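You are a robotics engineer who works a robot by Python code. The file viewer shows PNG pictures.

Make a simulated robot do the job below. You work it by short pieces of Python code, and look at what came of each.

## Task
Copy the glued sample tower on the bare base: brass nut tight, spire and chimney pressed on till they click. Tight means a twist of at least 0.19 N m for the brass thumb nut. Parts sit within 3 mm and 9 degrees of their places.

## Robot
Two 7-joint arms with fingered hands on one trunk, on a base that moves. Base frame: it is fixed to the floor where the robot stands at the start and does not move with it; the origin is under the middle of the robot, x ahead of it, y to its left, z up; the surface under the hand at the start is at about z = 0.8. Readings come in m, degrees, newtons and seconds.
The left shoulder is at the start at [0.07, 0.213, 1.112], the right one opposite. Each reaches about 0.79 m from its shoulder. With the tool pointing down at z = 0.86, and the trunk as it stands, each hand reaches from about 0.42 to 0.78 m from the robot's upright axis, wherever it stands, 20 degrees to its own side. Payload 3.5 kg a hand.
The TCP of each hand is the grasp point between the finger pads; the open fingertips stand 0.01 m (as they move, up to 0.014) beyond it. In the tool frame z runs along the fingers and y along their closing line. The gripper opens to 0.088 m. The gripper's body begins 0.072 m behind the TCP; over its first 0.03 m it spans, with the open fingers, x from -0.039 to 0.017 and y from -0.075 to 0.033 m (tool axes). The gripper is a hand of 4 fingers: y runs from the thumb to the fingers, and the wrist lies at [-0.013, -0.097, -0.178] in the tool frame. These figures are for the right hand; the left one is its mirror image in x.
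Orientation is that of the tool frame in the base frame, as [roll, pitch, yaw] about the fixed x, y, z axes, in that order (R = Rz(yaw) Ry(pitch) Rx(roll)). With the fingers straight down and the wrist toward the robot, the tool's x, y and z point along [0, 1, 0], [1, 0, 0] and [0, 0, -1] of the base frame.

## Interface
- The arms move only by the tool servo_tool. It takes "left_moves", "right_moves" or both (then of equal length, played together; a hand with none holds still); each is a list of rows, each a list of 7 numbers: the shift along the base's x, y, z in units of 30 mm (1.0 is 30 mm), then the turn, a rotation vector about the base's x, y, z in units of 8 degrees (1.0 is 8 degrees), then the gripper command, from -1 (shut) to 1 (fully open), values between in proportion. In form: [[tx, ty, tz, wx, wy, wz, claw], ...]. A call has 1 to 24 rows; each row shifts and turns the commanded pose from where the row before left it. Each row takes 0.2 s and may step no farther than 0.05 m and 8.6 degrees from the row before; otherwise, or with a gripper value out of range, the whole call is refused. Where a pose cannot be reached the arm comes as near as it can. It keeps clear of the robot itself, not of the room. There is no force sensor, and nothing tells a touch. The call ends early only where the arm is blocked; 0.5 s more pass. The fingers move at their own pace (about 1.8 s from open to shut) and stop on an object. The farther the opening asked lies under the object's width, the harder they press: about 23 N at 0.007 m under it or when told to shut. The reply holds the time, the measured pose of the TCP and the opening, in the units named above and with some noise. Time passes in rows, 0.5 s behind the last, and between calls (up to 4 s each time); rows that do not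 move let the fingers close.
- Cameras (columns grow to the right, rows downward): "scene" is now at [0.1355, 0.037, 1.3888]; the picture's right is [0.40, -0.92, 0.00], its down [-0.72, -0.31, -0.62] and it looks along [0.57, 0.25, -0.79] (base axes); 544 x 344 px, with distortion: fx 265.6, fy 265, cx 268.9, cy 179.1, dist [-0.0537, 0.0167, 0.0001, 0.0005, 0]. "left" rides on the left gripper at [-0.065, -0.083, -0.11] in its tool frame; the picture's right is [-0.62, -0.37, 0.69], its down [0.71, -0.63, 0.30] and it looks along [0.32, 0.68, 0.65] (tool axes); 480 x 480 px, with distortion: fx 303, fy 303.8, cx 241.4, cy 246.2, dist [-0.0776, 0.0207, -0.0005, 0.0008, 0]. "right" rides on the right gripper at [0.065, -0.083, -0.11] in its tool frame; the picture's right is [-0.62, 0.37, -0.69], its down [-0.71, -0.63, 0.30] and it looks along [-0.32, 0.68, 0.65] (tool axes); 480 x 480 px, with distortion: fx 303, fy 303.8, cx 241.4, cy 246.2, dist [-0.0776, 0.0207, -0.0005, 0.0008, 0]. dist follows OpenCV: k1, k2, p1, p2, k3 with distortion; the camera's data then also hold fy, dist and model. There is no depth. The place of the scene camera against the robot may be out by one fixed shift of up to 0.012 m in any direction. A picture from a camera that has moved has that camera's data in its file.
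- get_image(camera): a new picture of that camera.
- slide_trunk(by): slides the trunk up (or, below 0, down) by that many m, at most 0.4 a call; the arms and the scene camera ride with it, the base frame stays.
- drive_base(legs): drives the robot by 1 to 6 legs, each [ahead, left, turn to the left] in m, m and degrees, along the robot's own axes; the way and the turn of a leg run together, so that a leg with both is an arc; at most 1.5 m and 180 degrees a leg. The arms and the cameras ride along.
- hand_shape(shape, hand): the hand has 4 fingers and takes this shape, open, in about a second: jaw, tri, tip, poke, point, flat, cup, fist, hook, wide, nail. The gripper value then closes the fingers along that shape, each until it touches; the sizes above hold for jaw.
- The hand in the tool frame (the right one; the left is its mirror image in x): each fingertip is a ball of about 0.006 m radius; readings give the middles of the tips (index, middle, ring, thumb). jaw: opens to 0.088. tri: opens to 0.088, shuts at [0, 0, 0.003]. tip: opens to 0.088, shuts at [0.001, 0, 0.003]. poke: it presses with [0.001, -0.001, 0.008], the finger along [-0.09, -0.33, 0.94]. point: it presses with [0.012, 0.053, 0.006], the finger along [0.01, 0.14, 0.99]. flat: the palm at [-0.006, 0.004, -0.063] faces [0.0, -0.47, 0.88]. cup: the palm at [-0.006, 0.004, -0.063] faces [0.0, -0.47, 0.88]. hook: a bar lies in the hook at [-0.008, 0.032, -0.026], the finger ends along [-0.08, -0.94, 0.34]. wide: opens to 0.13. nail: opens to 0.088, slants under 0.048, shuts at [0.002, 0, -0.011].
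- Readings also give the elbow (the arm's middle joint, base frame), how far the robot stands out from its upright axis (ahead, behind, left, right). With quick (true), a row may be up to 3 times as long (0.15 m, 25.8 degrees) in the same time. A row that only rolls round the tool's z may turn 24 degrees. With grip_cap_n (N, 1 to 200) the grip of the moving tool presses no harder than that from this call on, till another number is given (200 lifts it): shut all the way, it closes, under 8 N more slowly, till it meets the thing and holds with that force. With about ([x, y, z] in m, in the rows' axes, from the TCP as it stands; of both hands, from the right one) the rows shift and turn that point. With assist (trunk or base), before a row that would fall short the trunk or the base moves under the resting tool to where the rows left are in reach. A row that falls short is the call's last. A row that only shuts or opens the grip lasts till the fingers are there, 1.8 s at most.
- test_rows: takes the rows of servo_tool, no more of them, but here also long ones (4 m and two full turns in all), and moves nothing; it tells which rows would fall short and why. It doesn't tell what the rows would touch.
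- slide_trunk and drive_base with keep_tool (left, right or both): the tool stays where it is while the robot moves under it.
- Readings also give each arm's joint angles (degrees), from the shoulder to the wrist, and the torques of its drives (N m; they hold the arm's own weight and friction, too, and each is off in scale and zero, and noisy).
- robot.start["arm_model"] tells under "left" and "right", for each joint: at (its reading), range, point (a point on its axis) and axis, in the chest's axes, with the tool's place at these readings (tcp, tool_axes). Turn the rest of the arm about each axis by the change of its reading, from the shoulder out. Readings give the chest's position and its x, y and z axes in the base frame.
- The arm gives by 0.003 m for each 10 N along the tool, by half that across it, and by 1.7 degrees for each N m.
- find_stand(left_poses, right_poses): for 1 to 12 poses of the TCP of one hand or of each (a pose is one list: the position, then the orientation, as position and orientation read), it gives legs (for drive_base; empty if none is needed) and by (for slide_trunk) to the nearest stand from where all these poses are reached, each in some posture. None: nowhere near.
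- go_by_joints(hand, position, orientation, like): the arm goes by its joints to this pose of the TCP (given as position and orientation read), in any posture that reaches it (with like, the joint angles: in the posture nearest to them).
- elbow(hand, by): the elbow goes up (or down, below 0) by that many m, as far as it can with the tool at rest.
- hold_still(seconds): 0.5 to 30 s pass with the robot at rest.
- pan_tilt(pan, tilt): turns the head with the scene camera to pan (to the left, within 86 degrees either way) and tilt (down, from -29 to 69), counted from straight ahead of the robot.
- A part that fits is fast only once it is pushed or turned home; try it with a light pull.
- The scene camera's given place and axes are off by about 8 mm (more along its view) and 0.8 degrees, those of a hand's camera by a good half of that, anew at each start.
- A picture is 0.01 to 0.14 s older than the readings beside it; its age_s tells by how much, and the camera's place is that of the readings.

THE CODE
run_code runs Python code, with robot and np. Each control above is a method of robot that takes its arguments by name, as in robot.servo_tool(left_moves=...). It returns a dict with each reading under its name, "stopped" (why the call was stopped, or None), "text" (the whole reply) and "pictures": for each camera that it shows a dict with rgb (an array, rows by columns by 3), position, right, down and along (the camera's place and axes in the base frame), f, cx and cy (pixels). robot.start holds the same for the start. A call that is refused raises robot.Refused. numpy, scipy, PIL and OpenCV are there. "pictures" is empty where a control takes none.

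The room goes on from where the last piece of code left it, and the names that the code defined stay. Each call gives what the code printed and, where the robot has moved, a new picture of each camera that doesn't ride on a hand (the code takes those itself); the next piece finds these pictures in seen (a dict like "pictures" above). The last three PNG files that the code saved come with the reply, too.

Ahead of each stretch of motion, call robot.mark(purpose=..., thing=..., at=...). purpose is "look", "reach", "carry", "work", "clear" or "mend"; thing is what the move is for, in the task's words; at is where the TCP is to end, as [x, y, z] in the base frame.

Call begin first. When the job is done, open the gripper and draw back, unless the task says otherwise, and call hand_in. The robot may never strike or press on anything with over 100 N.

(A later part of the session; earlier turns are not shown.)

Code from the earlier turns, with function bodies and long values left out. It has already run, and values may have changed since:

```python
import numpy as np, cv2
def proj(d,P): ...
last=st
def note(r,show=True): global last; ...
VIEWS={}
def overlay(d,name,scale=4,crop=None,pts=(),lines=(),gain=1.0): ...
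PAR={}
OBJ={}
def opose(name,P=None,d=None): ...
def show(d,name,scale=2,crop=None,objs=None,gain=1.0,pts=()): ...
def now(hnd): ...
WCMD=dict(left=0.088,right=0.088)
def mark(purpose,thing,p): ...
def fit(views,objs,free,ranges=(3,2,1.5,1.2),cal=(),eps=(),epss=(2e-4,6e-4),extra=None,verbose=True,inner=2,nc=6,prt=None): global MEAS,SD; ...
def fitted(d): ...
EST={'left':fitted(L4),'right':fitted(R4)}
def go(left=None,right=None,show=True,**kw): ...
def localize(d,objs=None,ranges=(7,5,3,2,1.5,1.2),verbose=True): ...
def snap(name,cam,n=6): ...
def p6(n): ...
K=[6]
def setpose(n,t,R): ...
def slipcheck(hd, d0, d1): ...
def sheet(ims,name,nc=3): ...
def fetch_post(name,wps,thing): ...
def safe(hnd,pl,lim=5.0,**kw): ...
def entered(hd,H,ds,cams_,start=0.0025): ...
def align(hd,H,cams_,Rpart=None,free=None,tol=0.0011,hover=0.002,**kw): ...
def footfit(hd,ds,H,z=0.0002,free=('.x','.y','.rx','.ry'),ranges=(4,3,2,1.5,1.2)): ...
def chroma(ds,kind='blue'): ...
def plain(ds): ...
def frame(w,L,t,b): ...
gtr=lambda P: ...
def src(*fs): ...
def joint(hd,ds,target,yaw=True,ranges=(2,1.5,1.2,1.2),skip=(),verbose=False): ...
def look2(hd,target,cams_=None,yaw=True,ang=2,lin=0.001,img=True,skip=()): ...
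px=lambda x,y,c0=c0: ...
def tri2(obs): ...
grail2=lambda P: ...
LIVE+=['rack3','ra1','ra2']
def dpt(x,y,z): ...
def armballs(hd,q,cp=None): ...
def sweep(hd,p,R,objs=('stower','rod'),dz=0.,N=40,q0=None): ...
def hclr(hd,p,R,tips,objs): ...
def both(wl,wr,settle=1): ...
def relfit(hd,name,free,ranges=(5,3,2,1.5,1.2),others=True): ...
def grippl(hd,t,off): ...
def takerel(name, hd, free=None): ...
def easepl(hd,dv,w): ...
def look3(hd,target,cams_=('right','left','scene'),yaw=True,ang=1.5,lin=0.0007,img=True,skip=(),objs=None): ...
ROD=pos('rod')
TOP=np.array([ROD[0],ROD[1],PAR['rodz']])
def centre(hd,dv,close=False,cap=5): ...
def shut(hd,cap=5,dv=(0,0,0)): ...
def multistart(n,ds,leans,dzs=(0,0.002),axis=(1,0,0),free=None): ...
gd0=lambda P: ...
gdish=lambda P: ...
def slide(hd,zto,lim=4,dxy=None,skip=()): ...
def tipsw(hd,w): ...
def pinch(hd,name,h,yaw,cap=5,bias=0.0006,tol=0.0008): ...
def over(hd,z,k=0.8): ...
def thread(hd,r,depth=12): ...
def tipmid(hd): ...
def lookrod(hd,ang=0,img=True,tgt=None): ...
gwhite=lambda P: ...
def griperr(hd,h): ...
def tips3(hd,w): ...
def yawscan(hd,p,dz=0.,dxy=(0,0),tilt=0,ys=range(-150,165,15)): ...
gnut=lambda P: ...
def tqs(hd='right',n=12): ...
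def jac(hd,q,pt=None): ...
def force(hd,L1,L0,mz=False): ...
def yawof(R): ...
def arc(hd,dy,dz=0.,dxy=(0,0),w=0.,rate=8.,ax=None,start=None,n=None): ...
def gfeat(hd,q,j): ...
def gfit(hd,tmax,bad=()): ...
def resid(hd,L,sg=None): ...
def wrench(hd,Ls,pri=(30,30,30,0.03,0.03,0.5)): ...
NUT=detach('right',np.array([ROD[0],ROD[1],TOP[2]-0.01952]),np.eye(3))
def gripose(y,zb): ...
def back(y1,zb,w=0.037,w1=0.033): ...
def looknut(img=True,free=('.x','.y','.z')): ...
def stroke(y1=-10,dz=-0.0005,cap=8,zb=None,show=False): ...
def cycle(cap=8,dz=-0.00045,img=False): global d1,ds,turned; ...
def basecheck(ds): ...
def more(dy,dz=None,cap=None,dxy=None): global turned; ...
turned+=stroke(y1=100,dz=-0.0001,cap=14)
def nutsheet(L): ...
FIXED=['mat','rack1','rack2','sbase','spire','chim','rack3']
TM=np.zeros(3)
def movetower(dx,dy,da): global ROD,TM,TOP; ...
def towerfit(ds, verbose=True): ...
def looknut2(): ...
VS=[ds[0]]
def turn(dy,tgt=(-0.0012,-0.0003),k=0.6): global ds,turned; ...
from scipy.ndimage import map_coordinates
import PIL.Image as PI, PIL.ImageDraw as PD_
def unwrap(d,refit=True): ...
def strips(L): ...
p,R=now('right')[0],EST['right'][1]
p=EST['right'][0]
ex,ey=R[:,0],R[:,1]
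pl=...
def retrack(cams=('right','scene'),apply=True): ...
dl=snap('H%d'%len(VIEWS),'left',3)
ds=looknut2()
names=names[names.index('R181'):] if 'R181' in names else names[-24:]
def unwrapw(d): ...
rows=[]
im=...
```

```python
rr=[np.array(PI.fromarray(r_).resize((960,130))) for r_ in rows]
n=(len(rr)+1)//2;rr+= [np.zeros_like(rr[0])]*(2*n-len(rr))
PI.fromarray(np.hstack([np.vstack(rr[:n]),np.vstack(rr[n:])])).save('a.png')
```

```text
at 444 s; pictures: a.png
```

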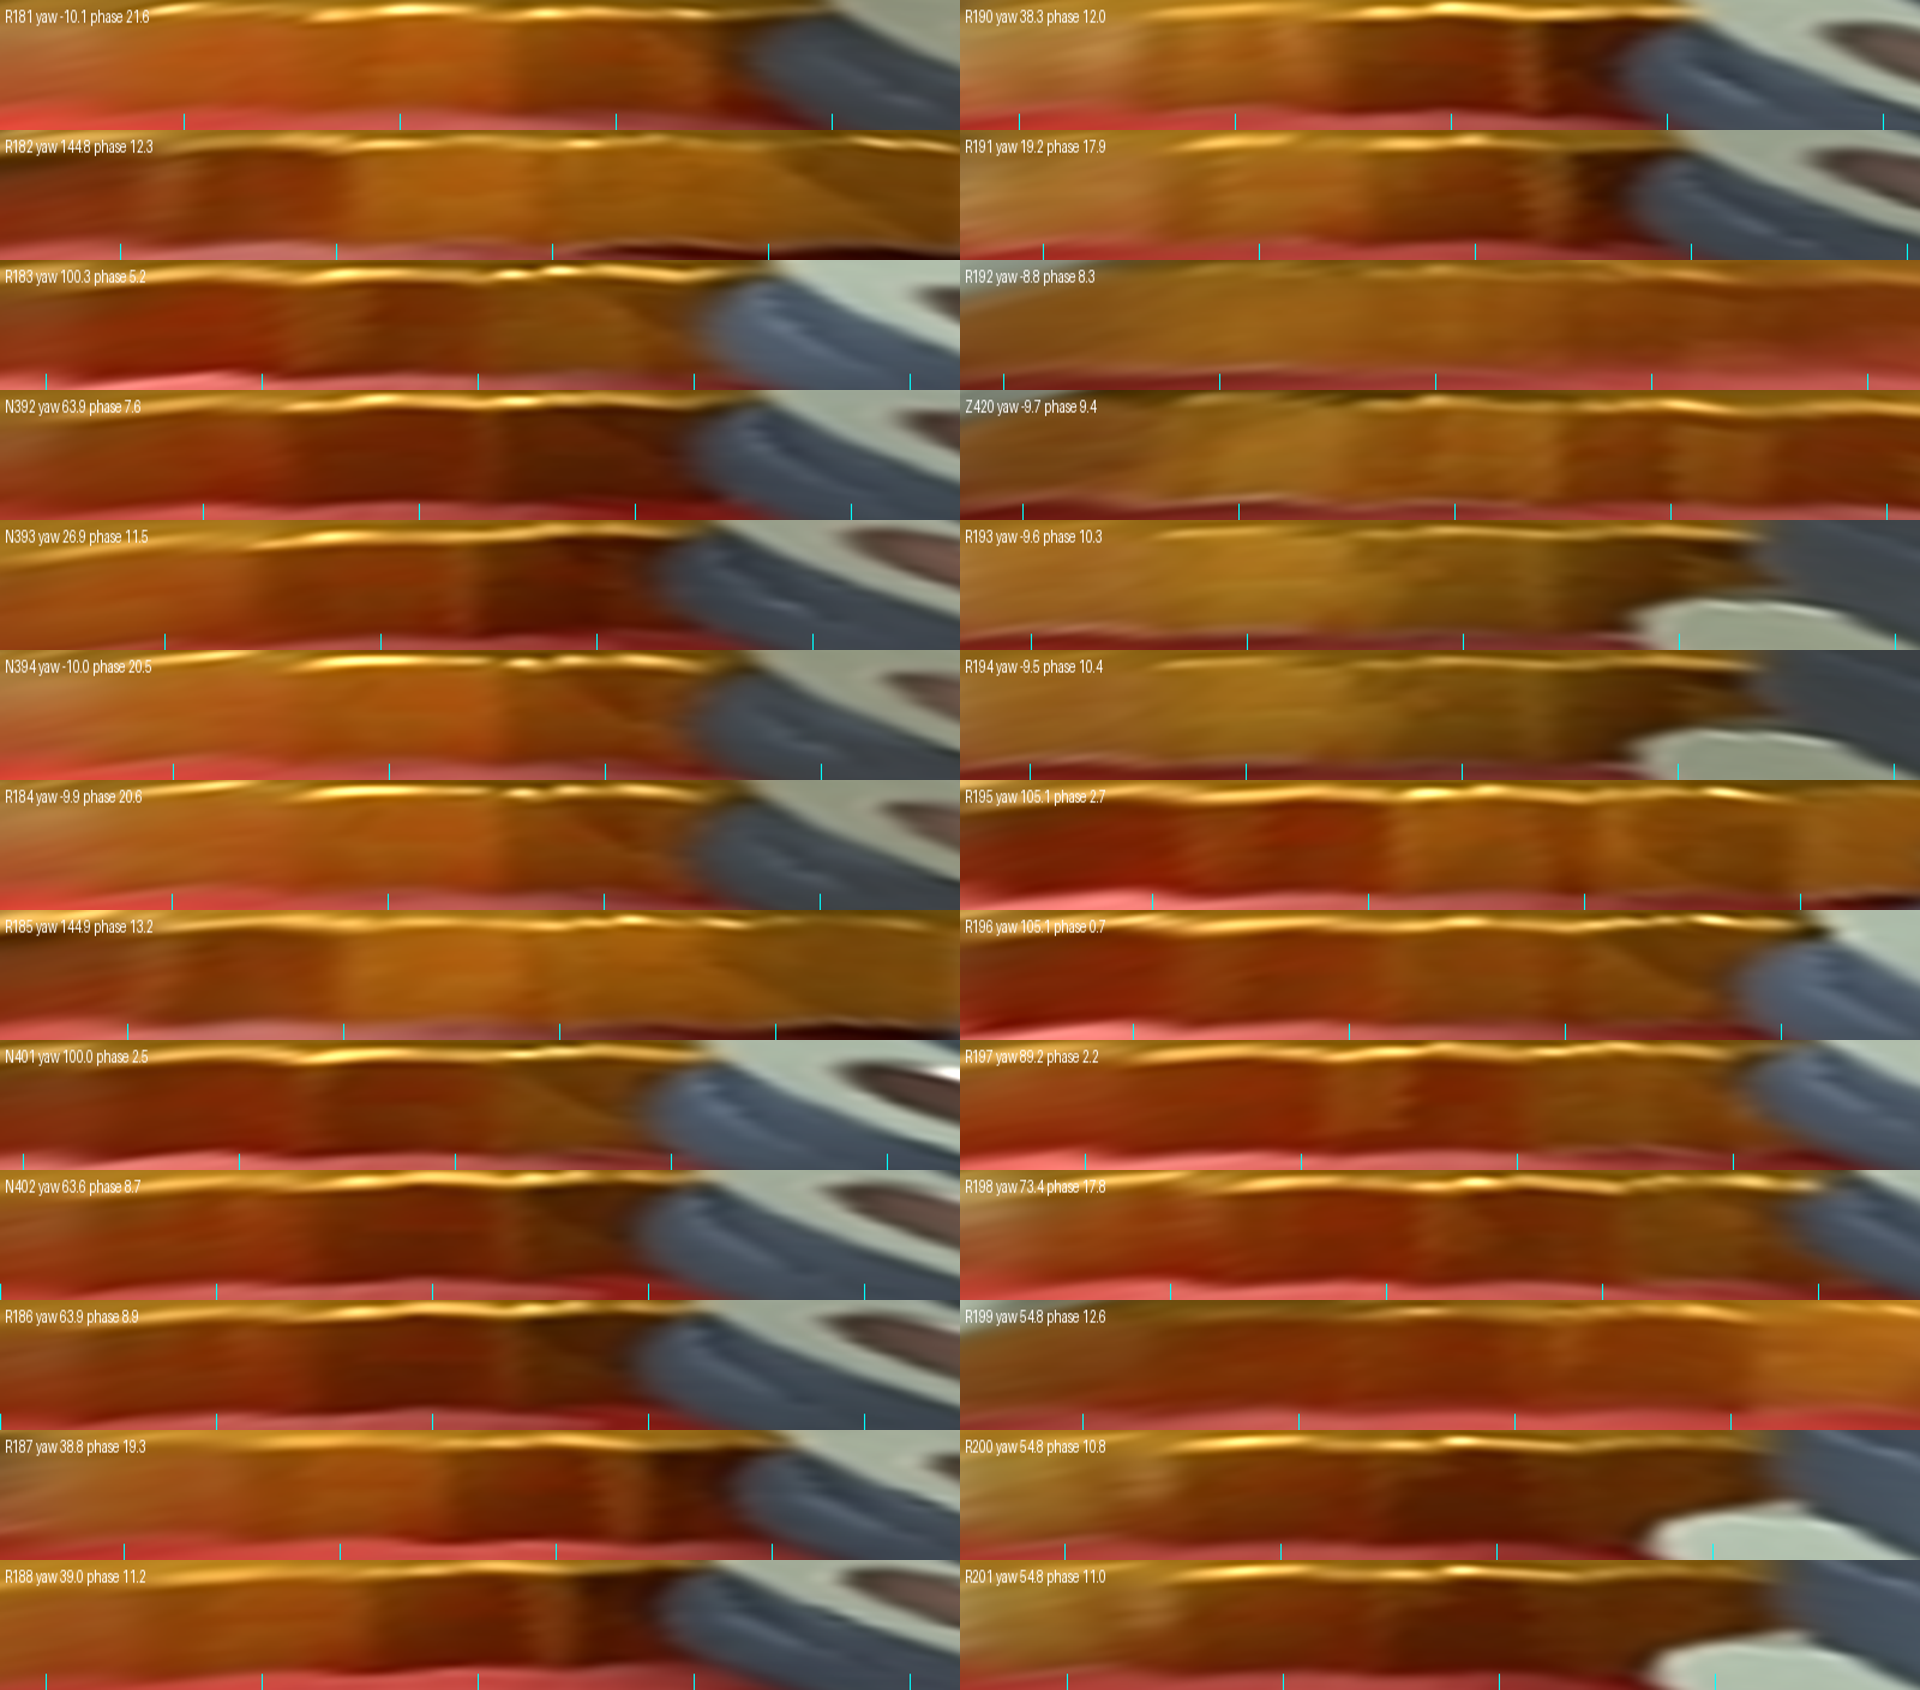

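```python
p,R=EST['right'];t=opose(NUT)[0];q=t-R@np.array([-0.0002,-0.0003,0.009]);print((q-p)*1e3)
pl=[(p,R,0.046),(p+0.45*(q-p),R,0.046),(p+0.85*(q-p),R,0.040),(q,R,0.036),(q,R,0.036)]
pL,RL=EST['left'];plL=[(pL,RL,WCMD['left'])]+[(pL+[0,-0.0003*u,-0.001*u],RL,WCMD['left']) for u in(0.5,1,1,1)]
mark('mend','brass nut',q);go(right=pl,left=plL);B=[last]
print(np.round(wrench('right',last)[0],2),np.round(wrench('left',last)[0],2))
ds=looknut2();VS=[ds[0]];nutsheet(VS)
```

```text
[ 9.239  -8.6752  0.0082]
t 445.1 left at [0.5239 0.105  0.8533] err mm [ 0.19 -3.55  5.97] deg [-0.44 -0.21 -0.16] w 0.05 q [123.5, 27.1, 21.6, 126.1, -2.4, 43.0, -18.7]
t 445.1 right at [0.4984 0.0363 1.0319] err mm [-1.08  0.42  0.87] deg [ 0.04 -0.12  0.03] w 0.0358 q [134.6, 19.0, 63.4, 104.7, 35.7, -15.7, -46.2]
[-0.04 -0.34  0.82  0.01  0.    0.05] [-2.26 -0.4  10.33  0.04  0.03  0.2 ]
nut rel TOP [  0.34   0.35 -23.37] in tool [ 0.37 -0.58  9.98] yaw 54.83
base moved mm 0.14 -0.04 deg -0.04
at 445 s; pictures: scene, a.png
```

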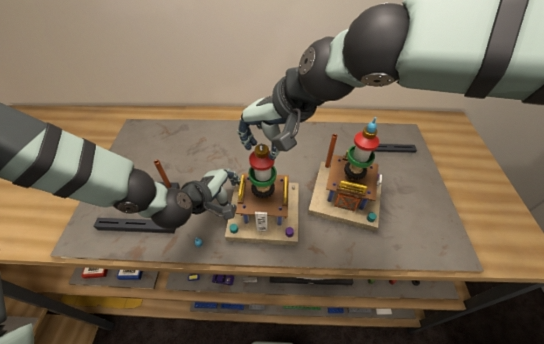

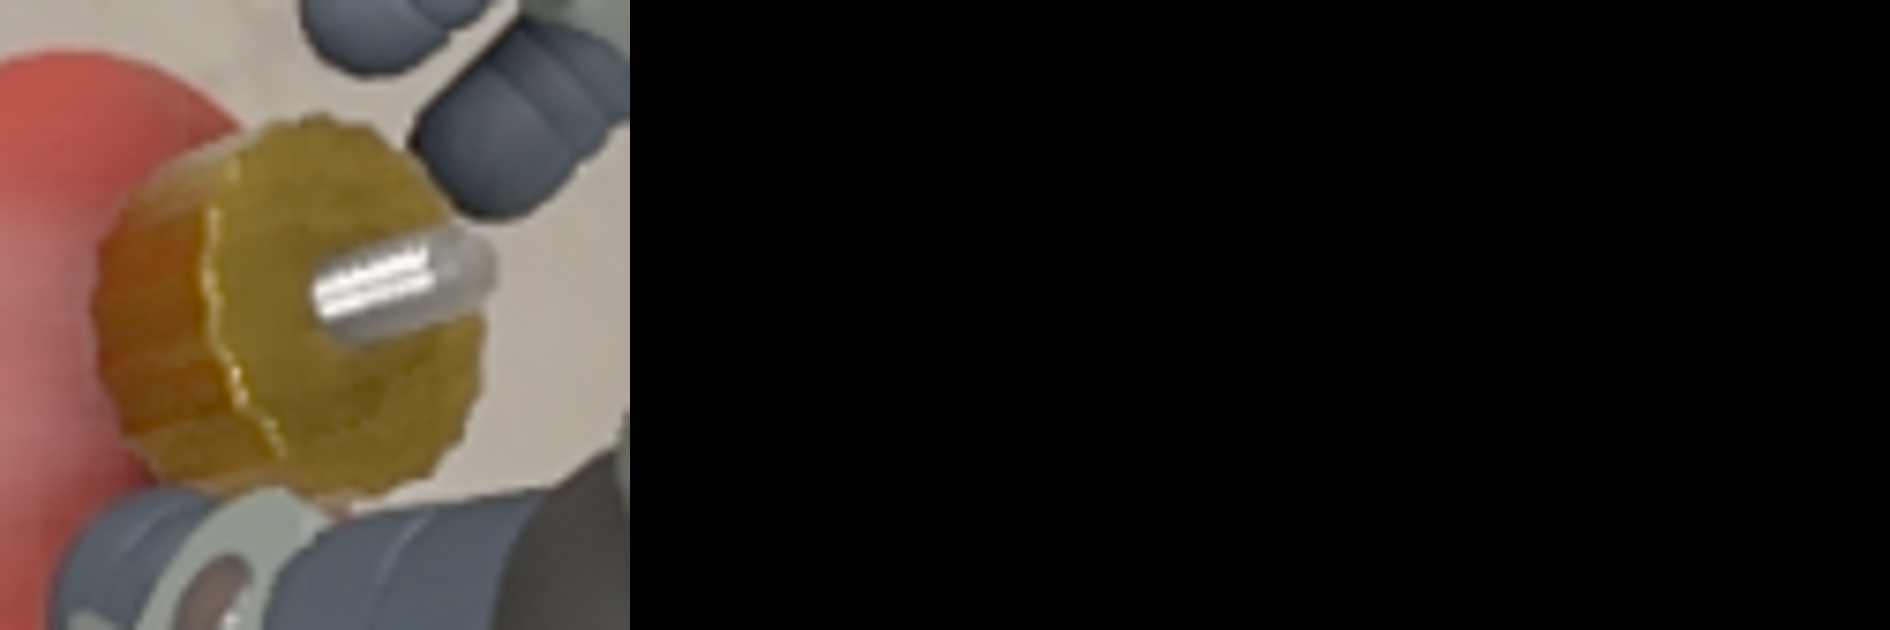

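```python
p,R=EST['right'];q=p+[0,0,-0.0013]
mark('work','brass nut',q)
go(right=[(p,R,0.036),(q,R,0.036),(q,R,0.),(q,R,0.),(q,R,0.),(q,R,0.)],grip_cap_n=23);B.append(last)
print(last['right_fingertips'],np.round(wrench('right',last)[0],2))
ds=looknut2();VS.append(ds[0]);nutsheet(VS)
```

```text
t 447.2 right at [0.4982 0.038  1.0303] err mm [-1.46  2.3  -0.63] deg [ 0.06 -0.04 -0.02] w 0.0189 q [134.4, 18.8, 63.4, 104.9, 35.6, -15.4, -46.0]
[[0.0061, 0.0124, 0.0029], [-0.008, 0.013, 0.0024], [-0.0207, -0.0062, -0.0518], [0.0003, -0.0165, 0.0013]] [-2.08  0.23 -0.96  0.01 -0.   -0.04]
nut rel TOP [  0.27   0.36 -23.04] in tool [-1.3  -0.94  8.12] yaw 54.88
base moved mm 0.15 -0.14 deg -0.08
at 447 s; pictures: scene, a.png
```

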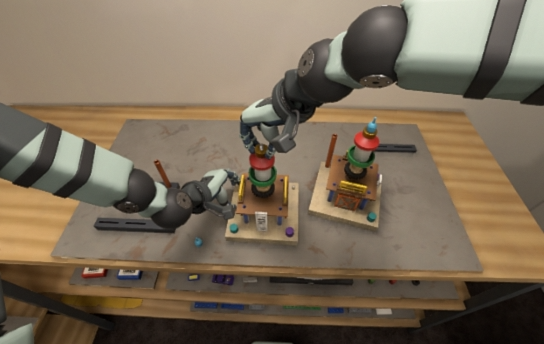

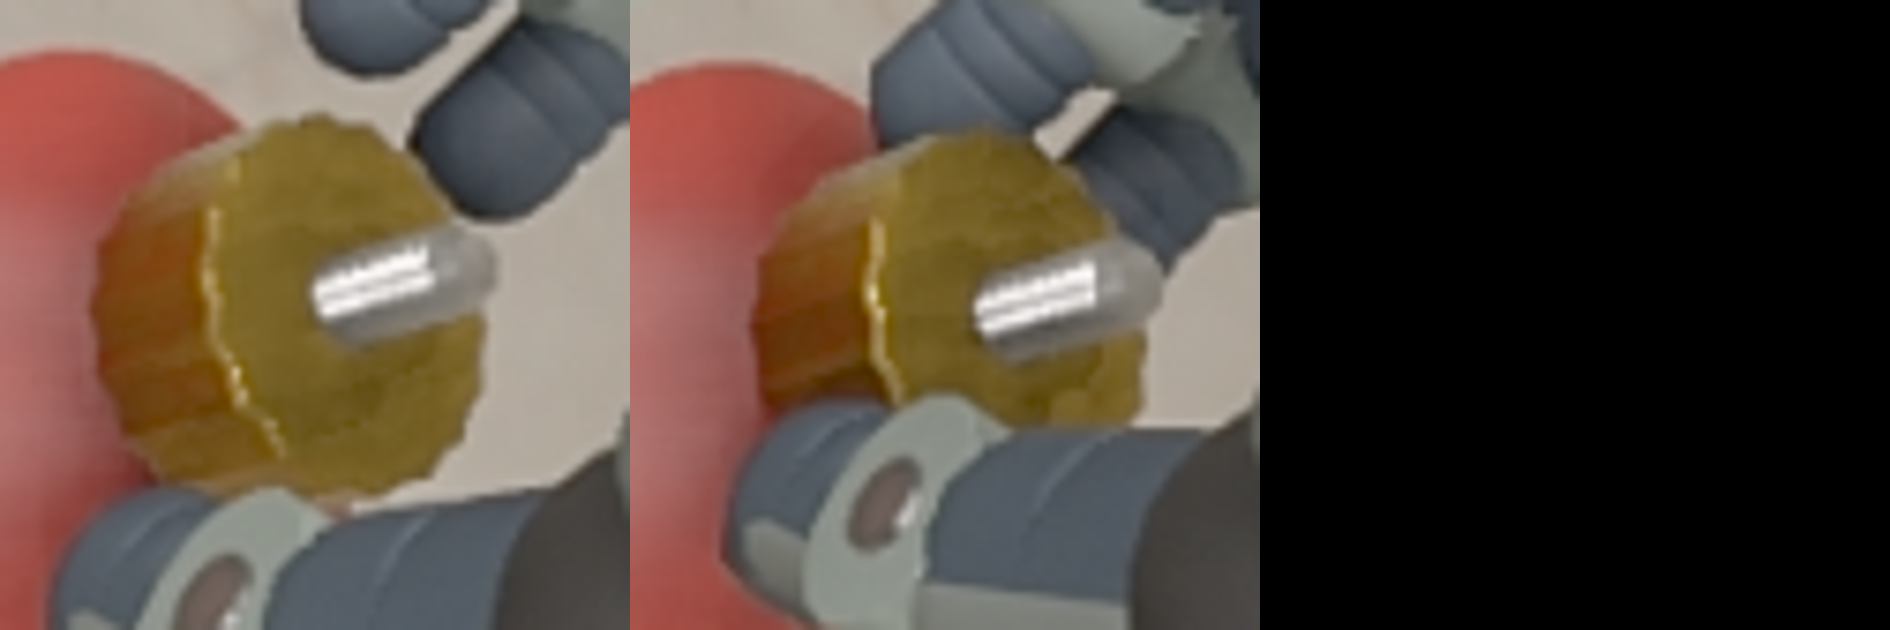

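```python
turn(-11,tgt=(-0.0007,-0.0006));strips(VS[1:])
```

```text
t 448.2 corr [ 0.2 -0.4 -0. ] w 0.0165 wrench [-3.21  1.97 -1.51  0.01  0.01  0.07] resid [ 1.39  0.54 -0.74 -1.35  0.61  0.7  -0.04]
    [[0.0088, 0.0119, 0.0018], [-0.008, 0.013, 0.0024], [-0.0214, -0.0041, -0.0551], [-0.002, -0.0174, 0.0025]] left [-2.89 -0.04 10.24  0.04  0.03  0.21]
nut rel TOP [ -0.1    0.33 -22.56] in tool [-0.91 -1.15  7.46] yaw 45.09
base moved mm 0.15 -0.19 deg -0.16
at 448 s; pictures: scene, a.png
```

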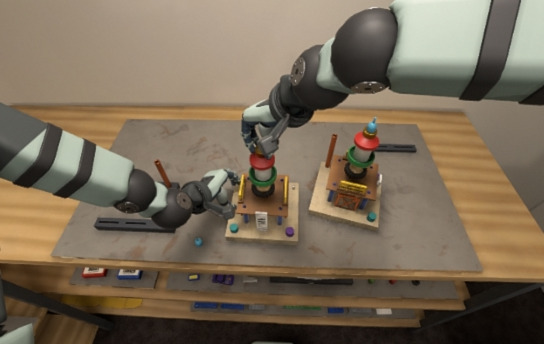

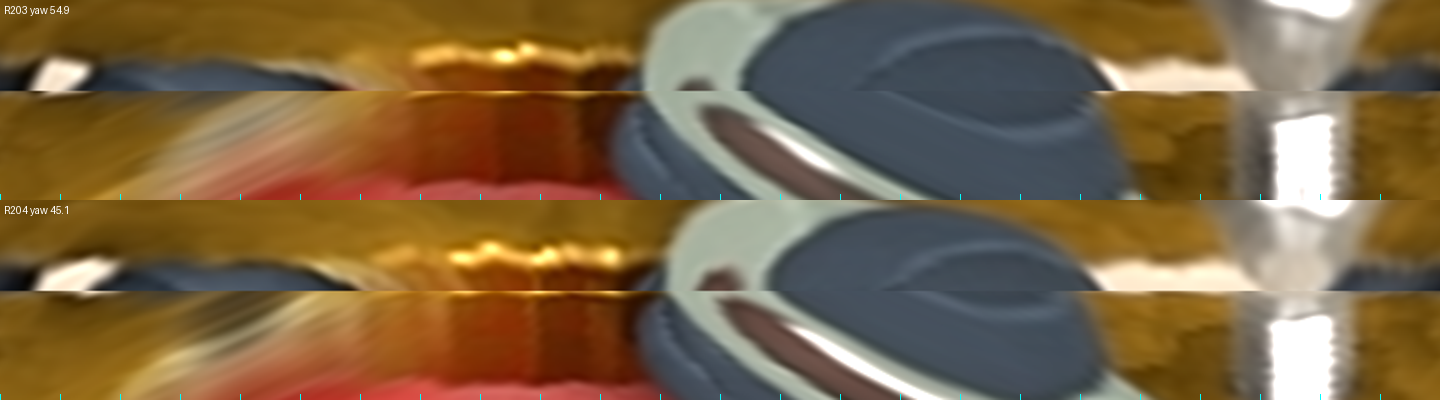

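```python
def holds(n=2):
    Ls=[last]
    for i in range(n): Ls.append(note(robot.hold_still(seconds=0.5),False))
    for L in Ls: print('  ',L['clock'],np.round(wrench('right',L)[0],2),np.round(resid('right',L),2))
    print('  mean',np.round(wrench('right',Ls)[0],3),last['right_fingertips']);return Ls
def turn(dy,tgt=(-0.0012,-0.0003),k=0.6,n=2,e=None):
    global turned,ds
    p,R=EST['right'];t=opose(NUT)[0]
    if e is None: e=R@np.r_[(R.T@(t-p))[:2]-tgt,0];e=np.clip(k*e,-0.0012,0.0012)
    pl=arc('right',dy,dz=0,dxy=e[:2],ax=t[:2],rate=6);mark('work','brass nut',pl[-1][0]);go(right=pl,show=False);turned+=dy
    print('corr',np.round(e*1e3,1));Ls=holds(n)
    ds=looknut2();VS.append(ds[0]);return Ls
Ls=turn(-7,e=np.zeros(3))
def both_imgs(L):
    strips(L);a=PI.open('a.png').copy();nutsheet(L[-3:]);b=PI.open('a.png').resize((1440,480));PI.fromarray(np.vstack([np.array(a),np.array(b.convert('RGB'))])).save('a.png')
both_imgs(VS[1:])
```

```text
corr [0. 0. 0.]
   449.0 [-3.2   2.57 -0.84  0.01  0.    0.19] [ 0.99  0.38 -1.24 -1.73  0.93  0.64  0.04]
   449.5 [-3.06  0.93  0.58  0.01 -0.01  0.07] [ 0.16 -0.16 -0.99 -1.62  0.54  0.49 -0.01]
   450.0 [-2.89  0.89  0.31  0.01 -0.    0.12] [ 0.1   0.08 -0.78 -1.36  0.53  0.51  0.03]
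  mean [-3.047  1.464  0.019  0.01  -0.002  0.127] [[0.0083, 0.0124, 0.0029], [-0.0057, 0.0155, 0.0034], [-0.0209, -0.0028, -0.0551], [-0.0018, -0.0175, 0.0022]]
nut rel TOP [  0.63   0.64 -23.51] in tool [-1.05 -0.45  8.27] yaw 37.08
base moved mm 0.2 -0.09 deg -0.08
at 450 s; pictures: scene, a.png
```

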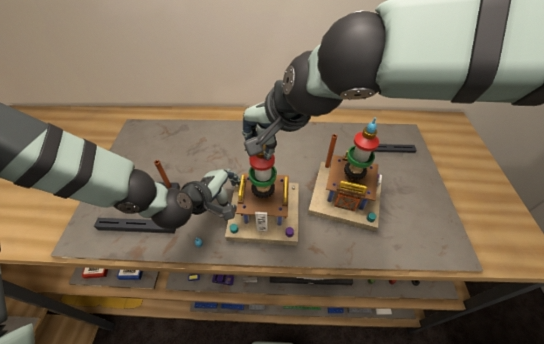

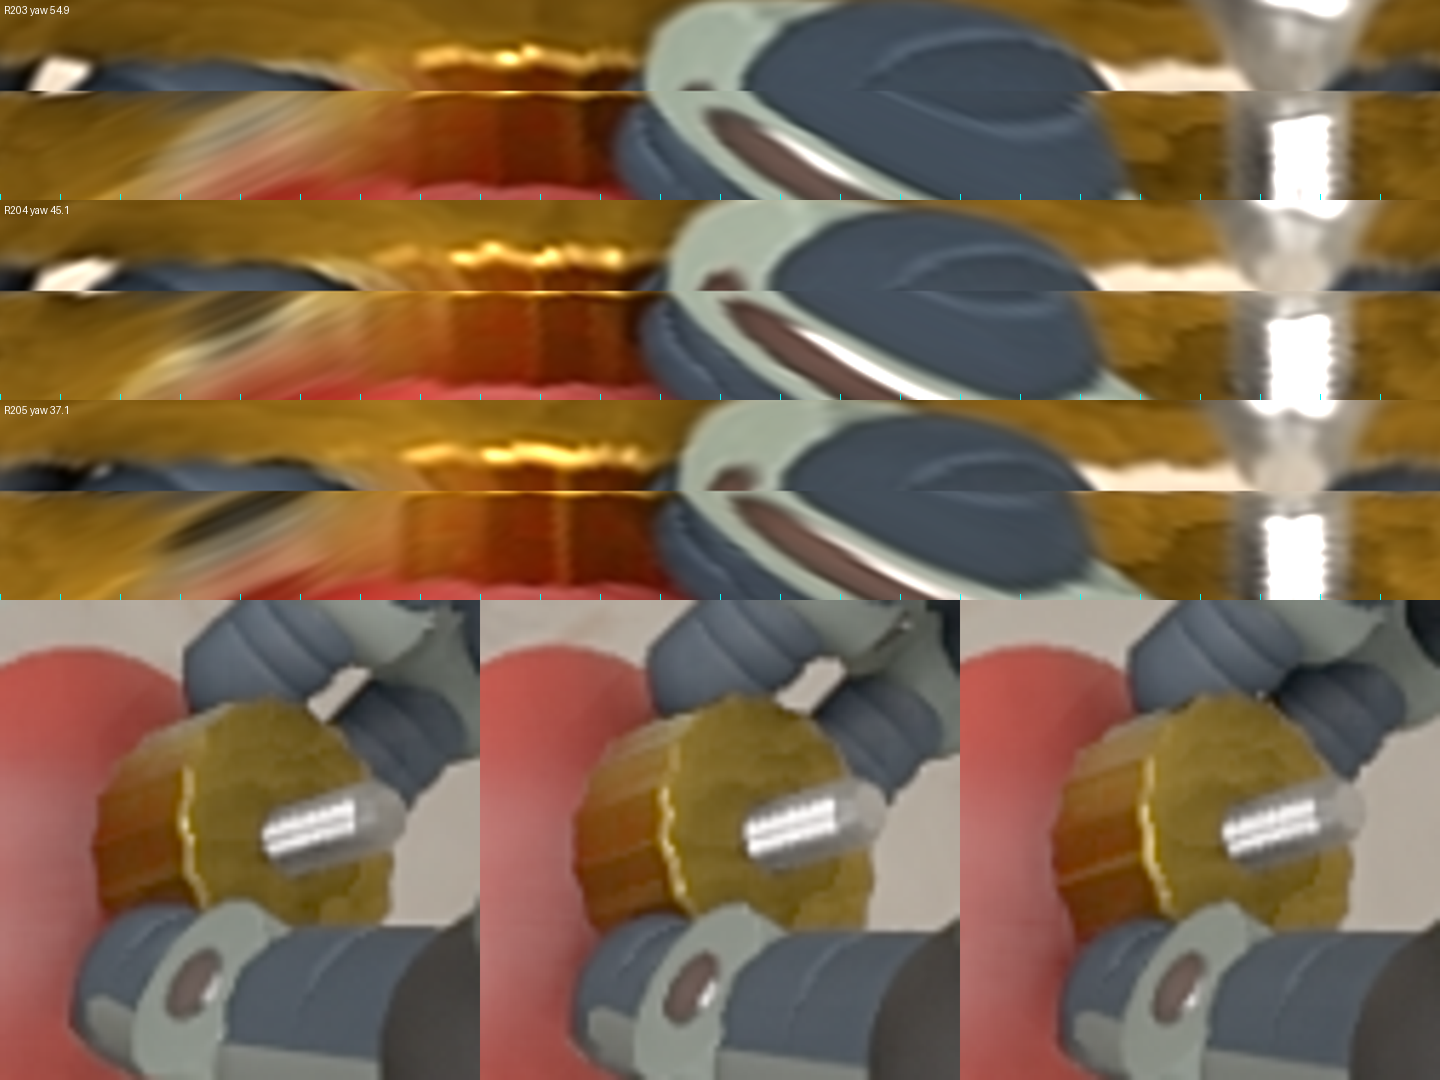

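```python
Ls=turn(-7,e=np.zeros(3));both_imgs(VS[2:])
```

```text
corr [0. 0. 0.]
   450.8 [-3.23  0.56 -1.56  0.01  0.    0.28] [ 1.26  0.46 -0.58 -1.75  0.46  0.76  0.19]
   451.3 [-1.73  1.02 -1.93 -0.   -0.01  0.22] [ 1.25  0.83 -0.54 -1.47  0.39  0.48  0.15]
   451.8 [ 6.04  6.32 -1.82  0.01  0.02  0.05] [ 0.83  0.23 -0.66  2.78  1.14 -1.04 -0.11]
  mean [ 0.369  2.632 -1.771  0.004  0.006  0.181] [[0.0072, 0.007, 0.0024], [-0.007, 0.0074, 0.0019], [-0.0209, -0.0028, -0.0551], [0.0136, 0.0062, -0.0061]]
nut rel TOP [  0.66   0.39 -23.73] in tool [-1.48 -8.03  9.51] yaw 30.03
base moved mm -1.27 -2.61 deg -1.36
at 453 s; pictures: scene, a.png
```

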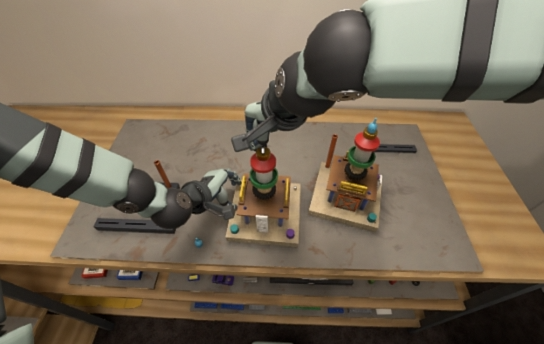

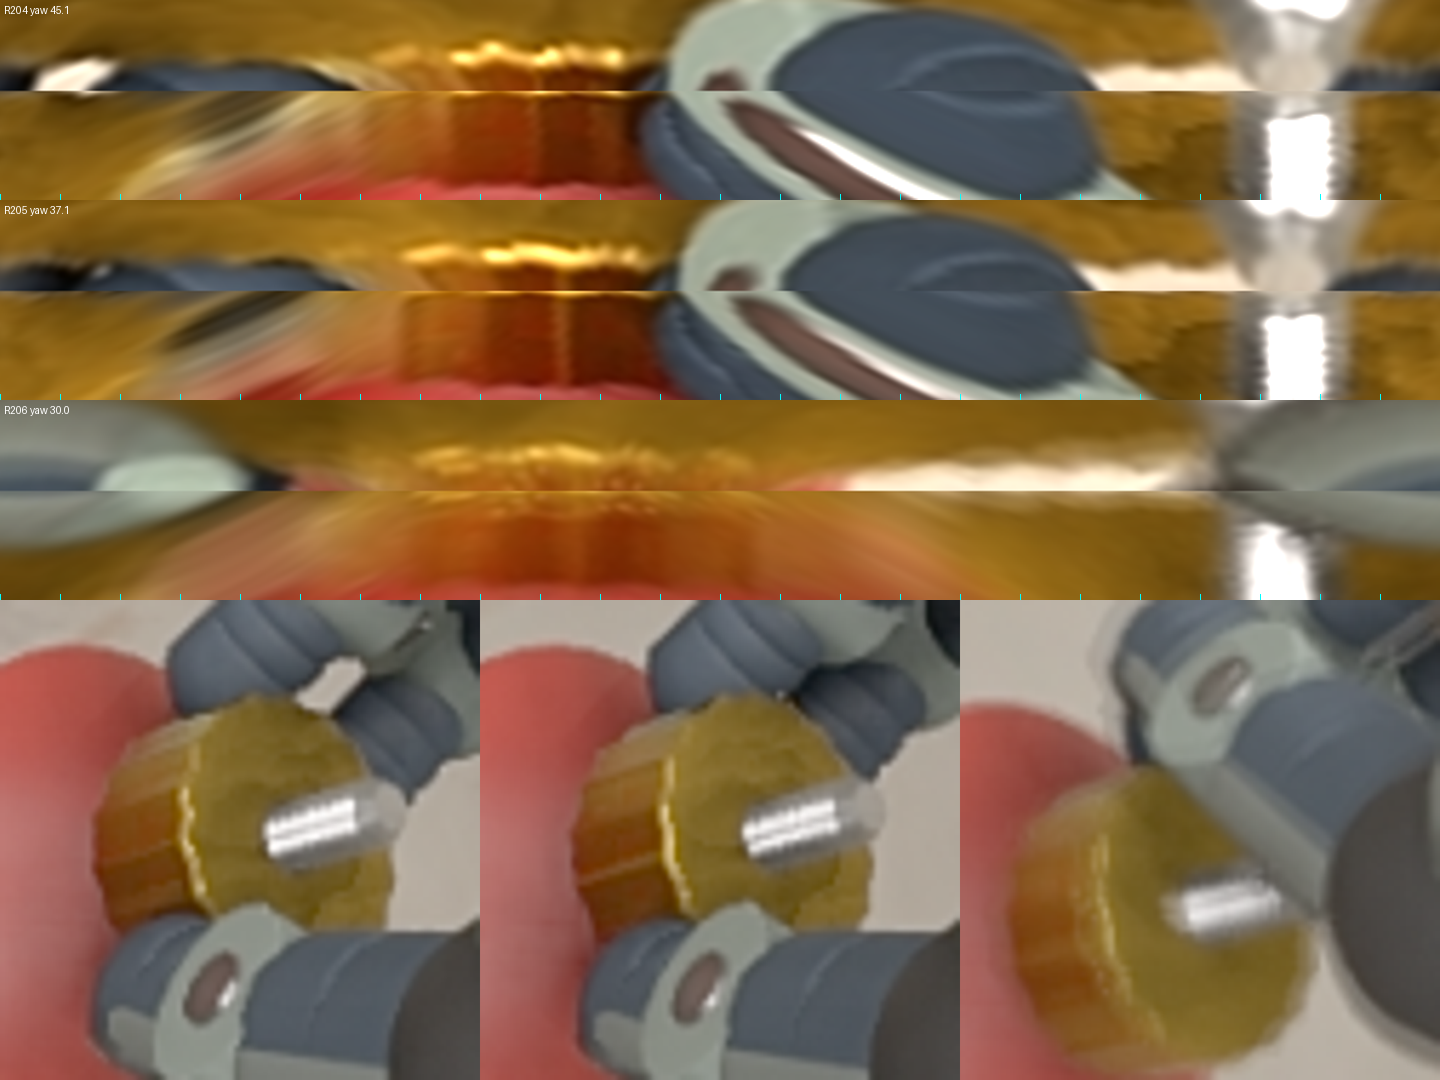

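```python
A=[snap('Z%d'%len(VIEWS),c,3) for c in('right','left','scene')]
im=[overlay(A[0],None,3.2,(130,230,330,430),pts=[],gain=1.4),overlay(A[1],None,1.35,None,pts=[],gain=1.3),show(A[2],None,4.3,(190,110,340,260),gain=1.2)]
sheet([i.resize((650,650)) for i in im],'a.png',3)
print(np.round((now('right')[0]-TOP)*1e3,1),np.round((EST['right'][0]-TOP)*1e3,1),last['right_fingertips'],last['right_grip_width'],np.round(wrench('left',last)[0],2))
```

```text
[  5.5   2.6 -12.9] [  6.9   5.6 -14.2] [[0.0072, 0.007, 0.0024], [-0.007, 0.0074, 0.0019], [-0.0209, -0.0028, -0.0551], [0.0136, 0.0062, -0.0061]] 0.0097 [-0.44 -1.83  7.84  0.05  0.05  0.29]
at 453 s; pictures: a.png
```

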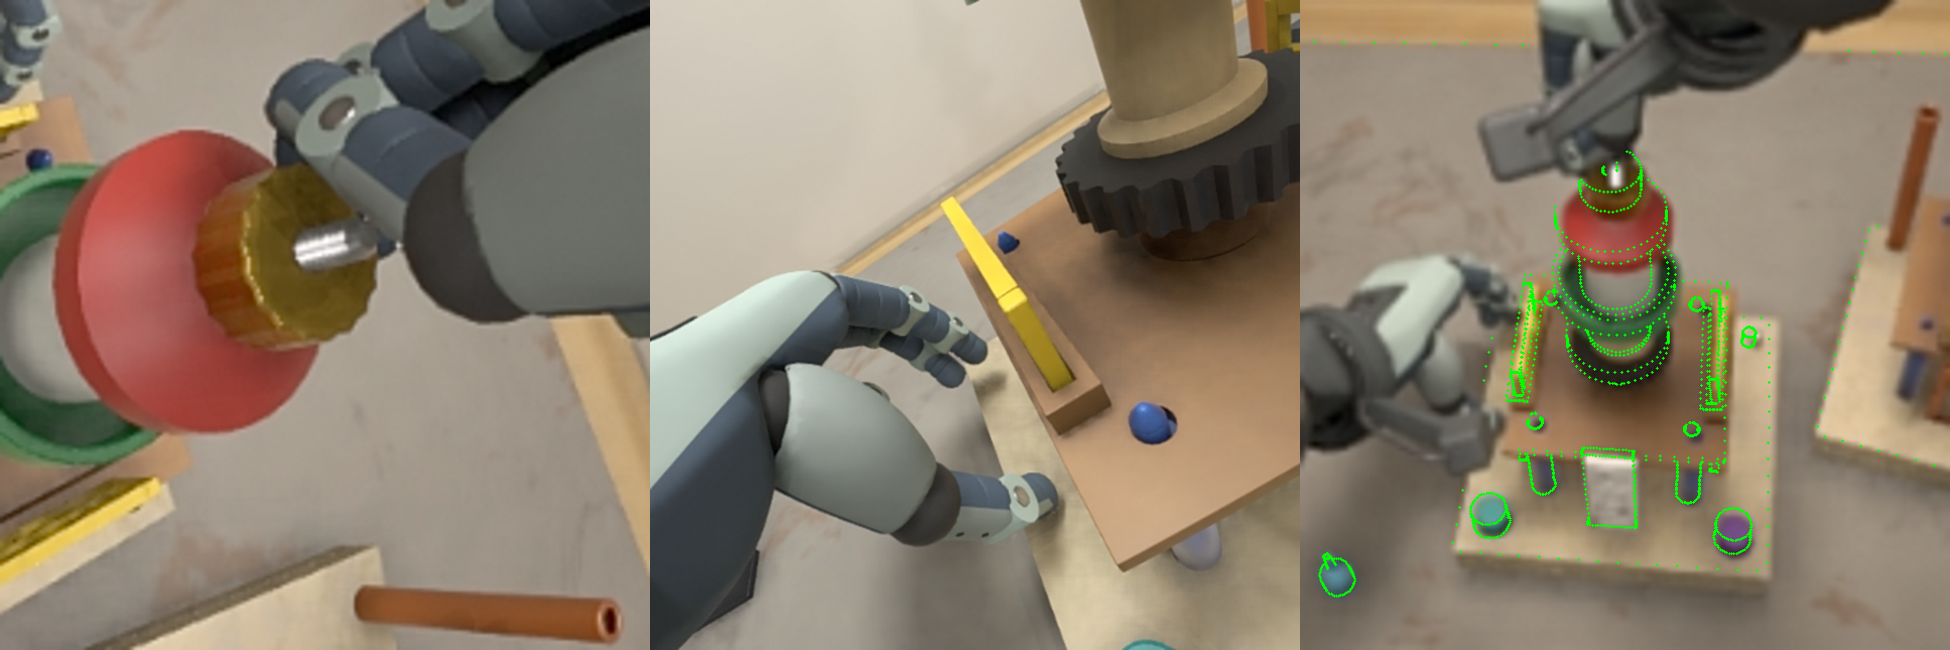

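```python
p,R=EST['right'];u=0.95*R[:,1]+0.35*R[:,0];Z=np.array([0,0,1.])
pl=[(p,R,0.)]+[(p+a*u+z*Z,R,0.) for a,z in((0.0025,0),(0.005,0),(0.008,0),(0.0115,0.001),(0.014,0.005),(0.015,0.014),(0.015,0.026),(0.015,0.036))]
pl+=[(p+0.015*u+0.042*Z,R,0.03)]
mark('clear','brass nut',pl[-1][0]);go(right=pl)
print(last['right_fingertips'],np.round(wrench('right',last)[0],2),np.round(wrench('left',last)[0],2))
EST['right']=now('right')
ds=retrack();dl=snap('H%d'%len(VIEWS),'left',3)
im=[show(ds[0],None,1.35,gain=1.3),show(dl,None,1.35,gain=1.3),show(ds[1],None,4.3,(190,110,340,260),gain=1.2)]
sheet([i.resize((650,650)) for i in im],'a.png',3);print(TM*[1e3,1e3,57.3])
```

```text
t 455.4 right at [0.5076 0.0459 1.0721] err mm [-7.62 -6.55 -1.28] deg [-0.17  0.06 -0.26] w 0.0182 q [141.1, 10.6, 67.0, 100.8, 49.5, -13.5, -20.8]
[[0.008, 0.0187, 0.0041], [-0.0062, 0.015, 0.0031], [-0.0211, -0.0067, -0.0482], [0.0052, -0.0176, 0.0026]] [-0.58 -0.54  1.12  0.01  0.01 -0.03] [-1.11 -2.96  8.8   0.06  0.02  0.25]
R207 med 0.13 n 416 eps [ 0.5  0.2 -0.2  1.5 -1.2 -0.4] sd [0.18 0.2  0.1  0.4  0.42 0.22]
S207 med 0.16 n 592 eps [-0.1 -0.8 -0.2 -1.2 -0.1  0.1] sd [0.47 0.45 0.19 0.67 0.58 0.26]
['right'] [-1.32 -2.86 -1.78]
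['scene'] [-1.53 -2.64 -1.77]
['right', 'scene'] [-1.41 -2.81 -1.74]
[-1.402  -4.2671 -3.6325]
at 456 s; pictures: scene, a.png
```

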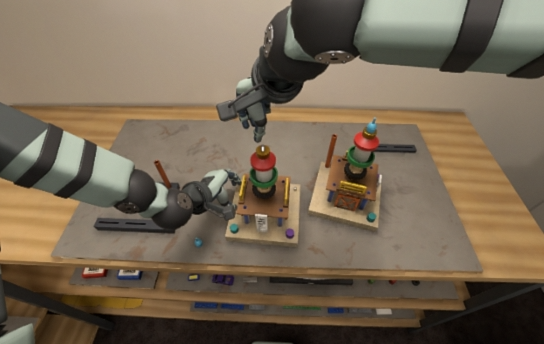

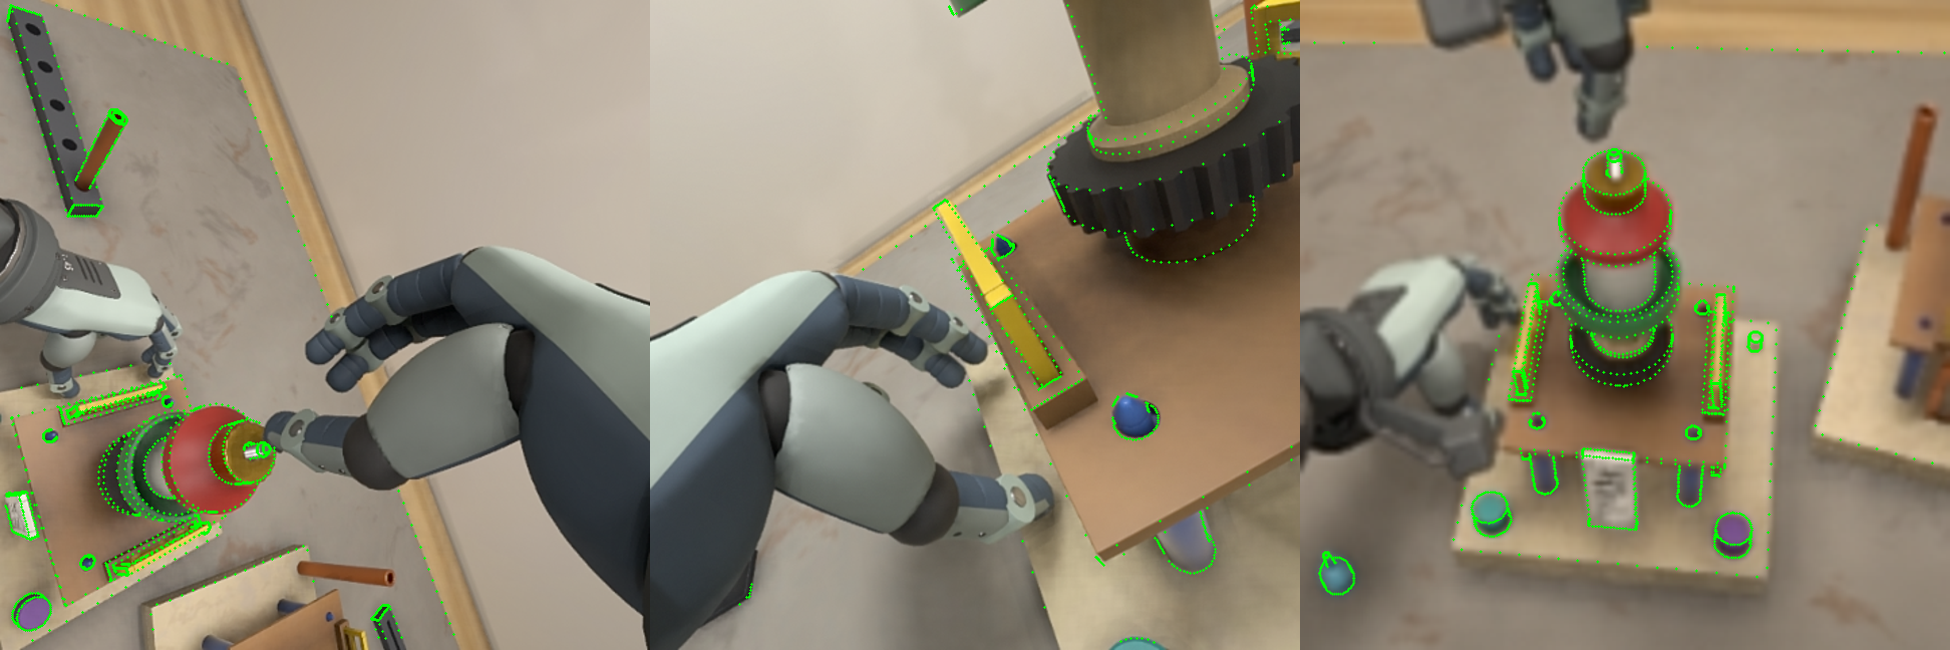

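```python
EST['right']=fitted(ds[0])
setpose(NUT,np.array([ROD[0],ROD[1],TOP[2]-0.0233]),np.eye(3))
ds=looknut2()
def topview(d,t=None):
    if t is None:
        keep=(OBJ[NUT]['p0'].copy(),{k:PAR[k] for k in p6(NUT)});best=None
        for dx,dy in((0,0),(0.002,0.002),(0.002,0.004),(0,0.002)):
            setpose(NUT,np.array([ROD[0]+dx,ROD[1]+dy,TOP[2]-0.0233]),np.eye(3));fit([d],[NUT],[NUT+'.x',NUT+'.y'],ranges=(5,3,2,1.5),verbose=False)
            r_=np.concatenate([m['r'] for m in MEAS]);s=(np.abs(r_)<0.5).sum()
            if best is None or s>best[0]: best=(s,opose(NUT)[0])
        OBJ[NUT]['p0']=keep[0];PAR.update(keep[1]);t=best[1]
    ph=np.radians(np.arange(90,230,0.1));prof=np.linspace(-0.002,0.014,100)
    X=np.array([[t+[0.0129*np.cos(a),0.0129*np.sin(a),z] for a in ph] for z in prof[::-1]]);uv=proj(d,X.reshape(-1,3));im=np.asarray(d['rgb'],float)
    o=np.stack([map_coordinates(im[...,c],[uv[:,1],uv[:,0]],order=3) for c in range(3)],-1).reshape(len(prof),len(ph),3)
    im=PI.fromarray(np.clip(o*1.9,0,255).astype(np.uint8)).resize((1400,160));dr=PD_.Draw(im);dr.text((4,4),d['name'],fill='white')
    for a in range(0,140,10): dr.line([(a*10,152),(a*10,160)],fill='cyan')
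    return np.array(im)
PI.fromarray(np.vstack([topview(VIEWS[k]) for k in('R202','R203','R204','R205')]+[topview(ds[0])])).save('a.png')
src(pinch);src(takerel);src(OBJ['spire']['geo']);print({k:round(PAR[k]*1e3,2) for k in('sr','sh','sL')},opose('spire')[0],opose('rack2')[0],np.degrees(PAR['rack2.yaw']))
```

```text
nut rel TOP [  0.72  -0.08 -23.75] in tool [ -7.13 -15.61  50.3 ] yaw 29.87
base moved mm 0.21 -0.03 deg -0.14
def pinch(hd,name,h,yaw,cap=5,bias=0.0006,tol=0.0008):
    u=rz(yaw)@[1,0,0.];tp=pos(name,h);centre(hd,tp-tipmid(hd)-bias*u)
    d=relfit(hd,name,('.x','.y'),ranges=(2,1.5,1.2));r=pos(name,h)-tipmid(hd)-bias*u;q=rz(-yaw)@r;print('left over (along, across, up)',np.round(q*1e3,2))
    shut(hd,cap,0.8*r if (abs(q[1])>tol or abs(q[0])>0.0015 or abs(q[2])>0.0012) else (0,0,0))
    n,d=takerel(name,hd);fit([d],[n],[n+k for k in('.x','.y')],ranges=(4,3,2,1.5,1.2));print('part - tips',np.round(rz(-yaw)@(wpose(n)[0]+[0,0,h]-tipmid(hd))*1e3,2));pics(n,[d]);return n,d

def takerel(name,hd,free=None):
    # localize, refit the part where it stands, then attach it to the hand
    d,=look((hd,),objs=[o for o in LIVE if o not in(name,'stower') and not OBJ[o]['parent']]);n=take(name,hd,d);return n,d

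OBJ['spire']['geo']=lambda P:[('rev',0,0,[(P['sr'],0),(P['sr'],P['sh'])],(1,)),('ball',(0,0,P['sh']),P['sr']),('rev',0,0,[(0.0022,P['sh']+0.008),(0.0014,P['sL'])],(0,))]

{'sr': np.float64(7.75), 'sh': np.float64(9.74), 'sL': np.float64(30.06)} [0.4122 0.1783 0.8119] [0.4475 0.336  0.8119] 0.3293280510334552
at 456 s; pictures: a.png
```

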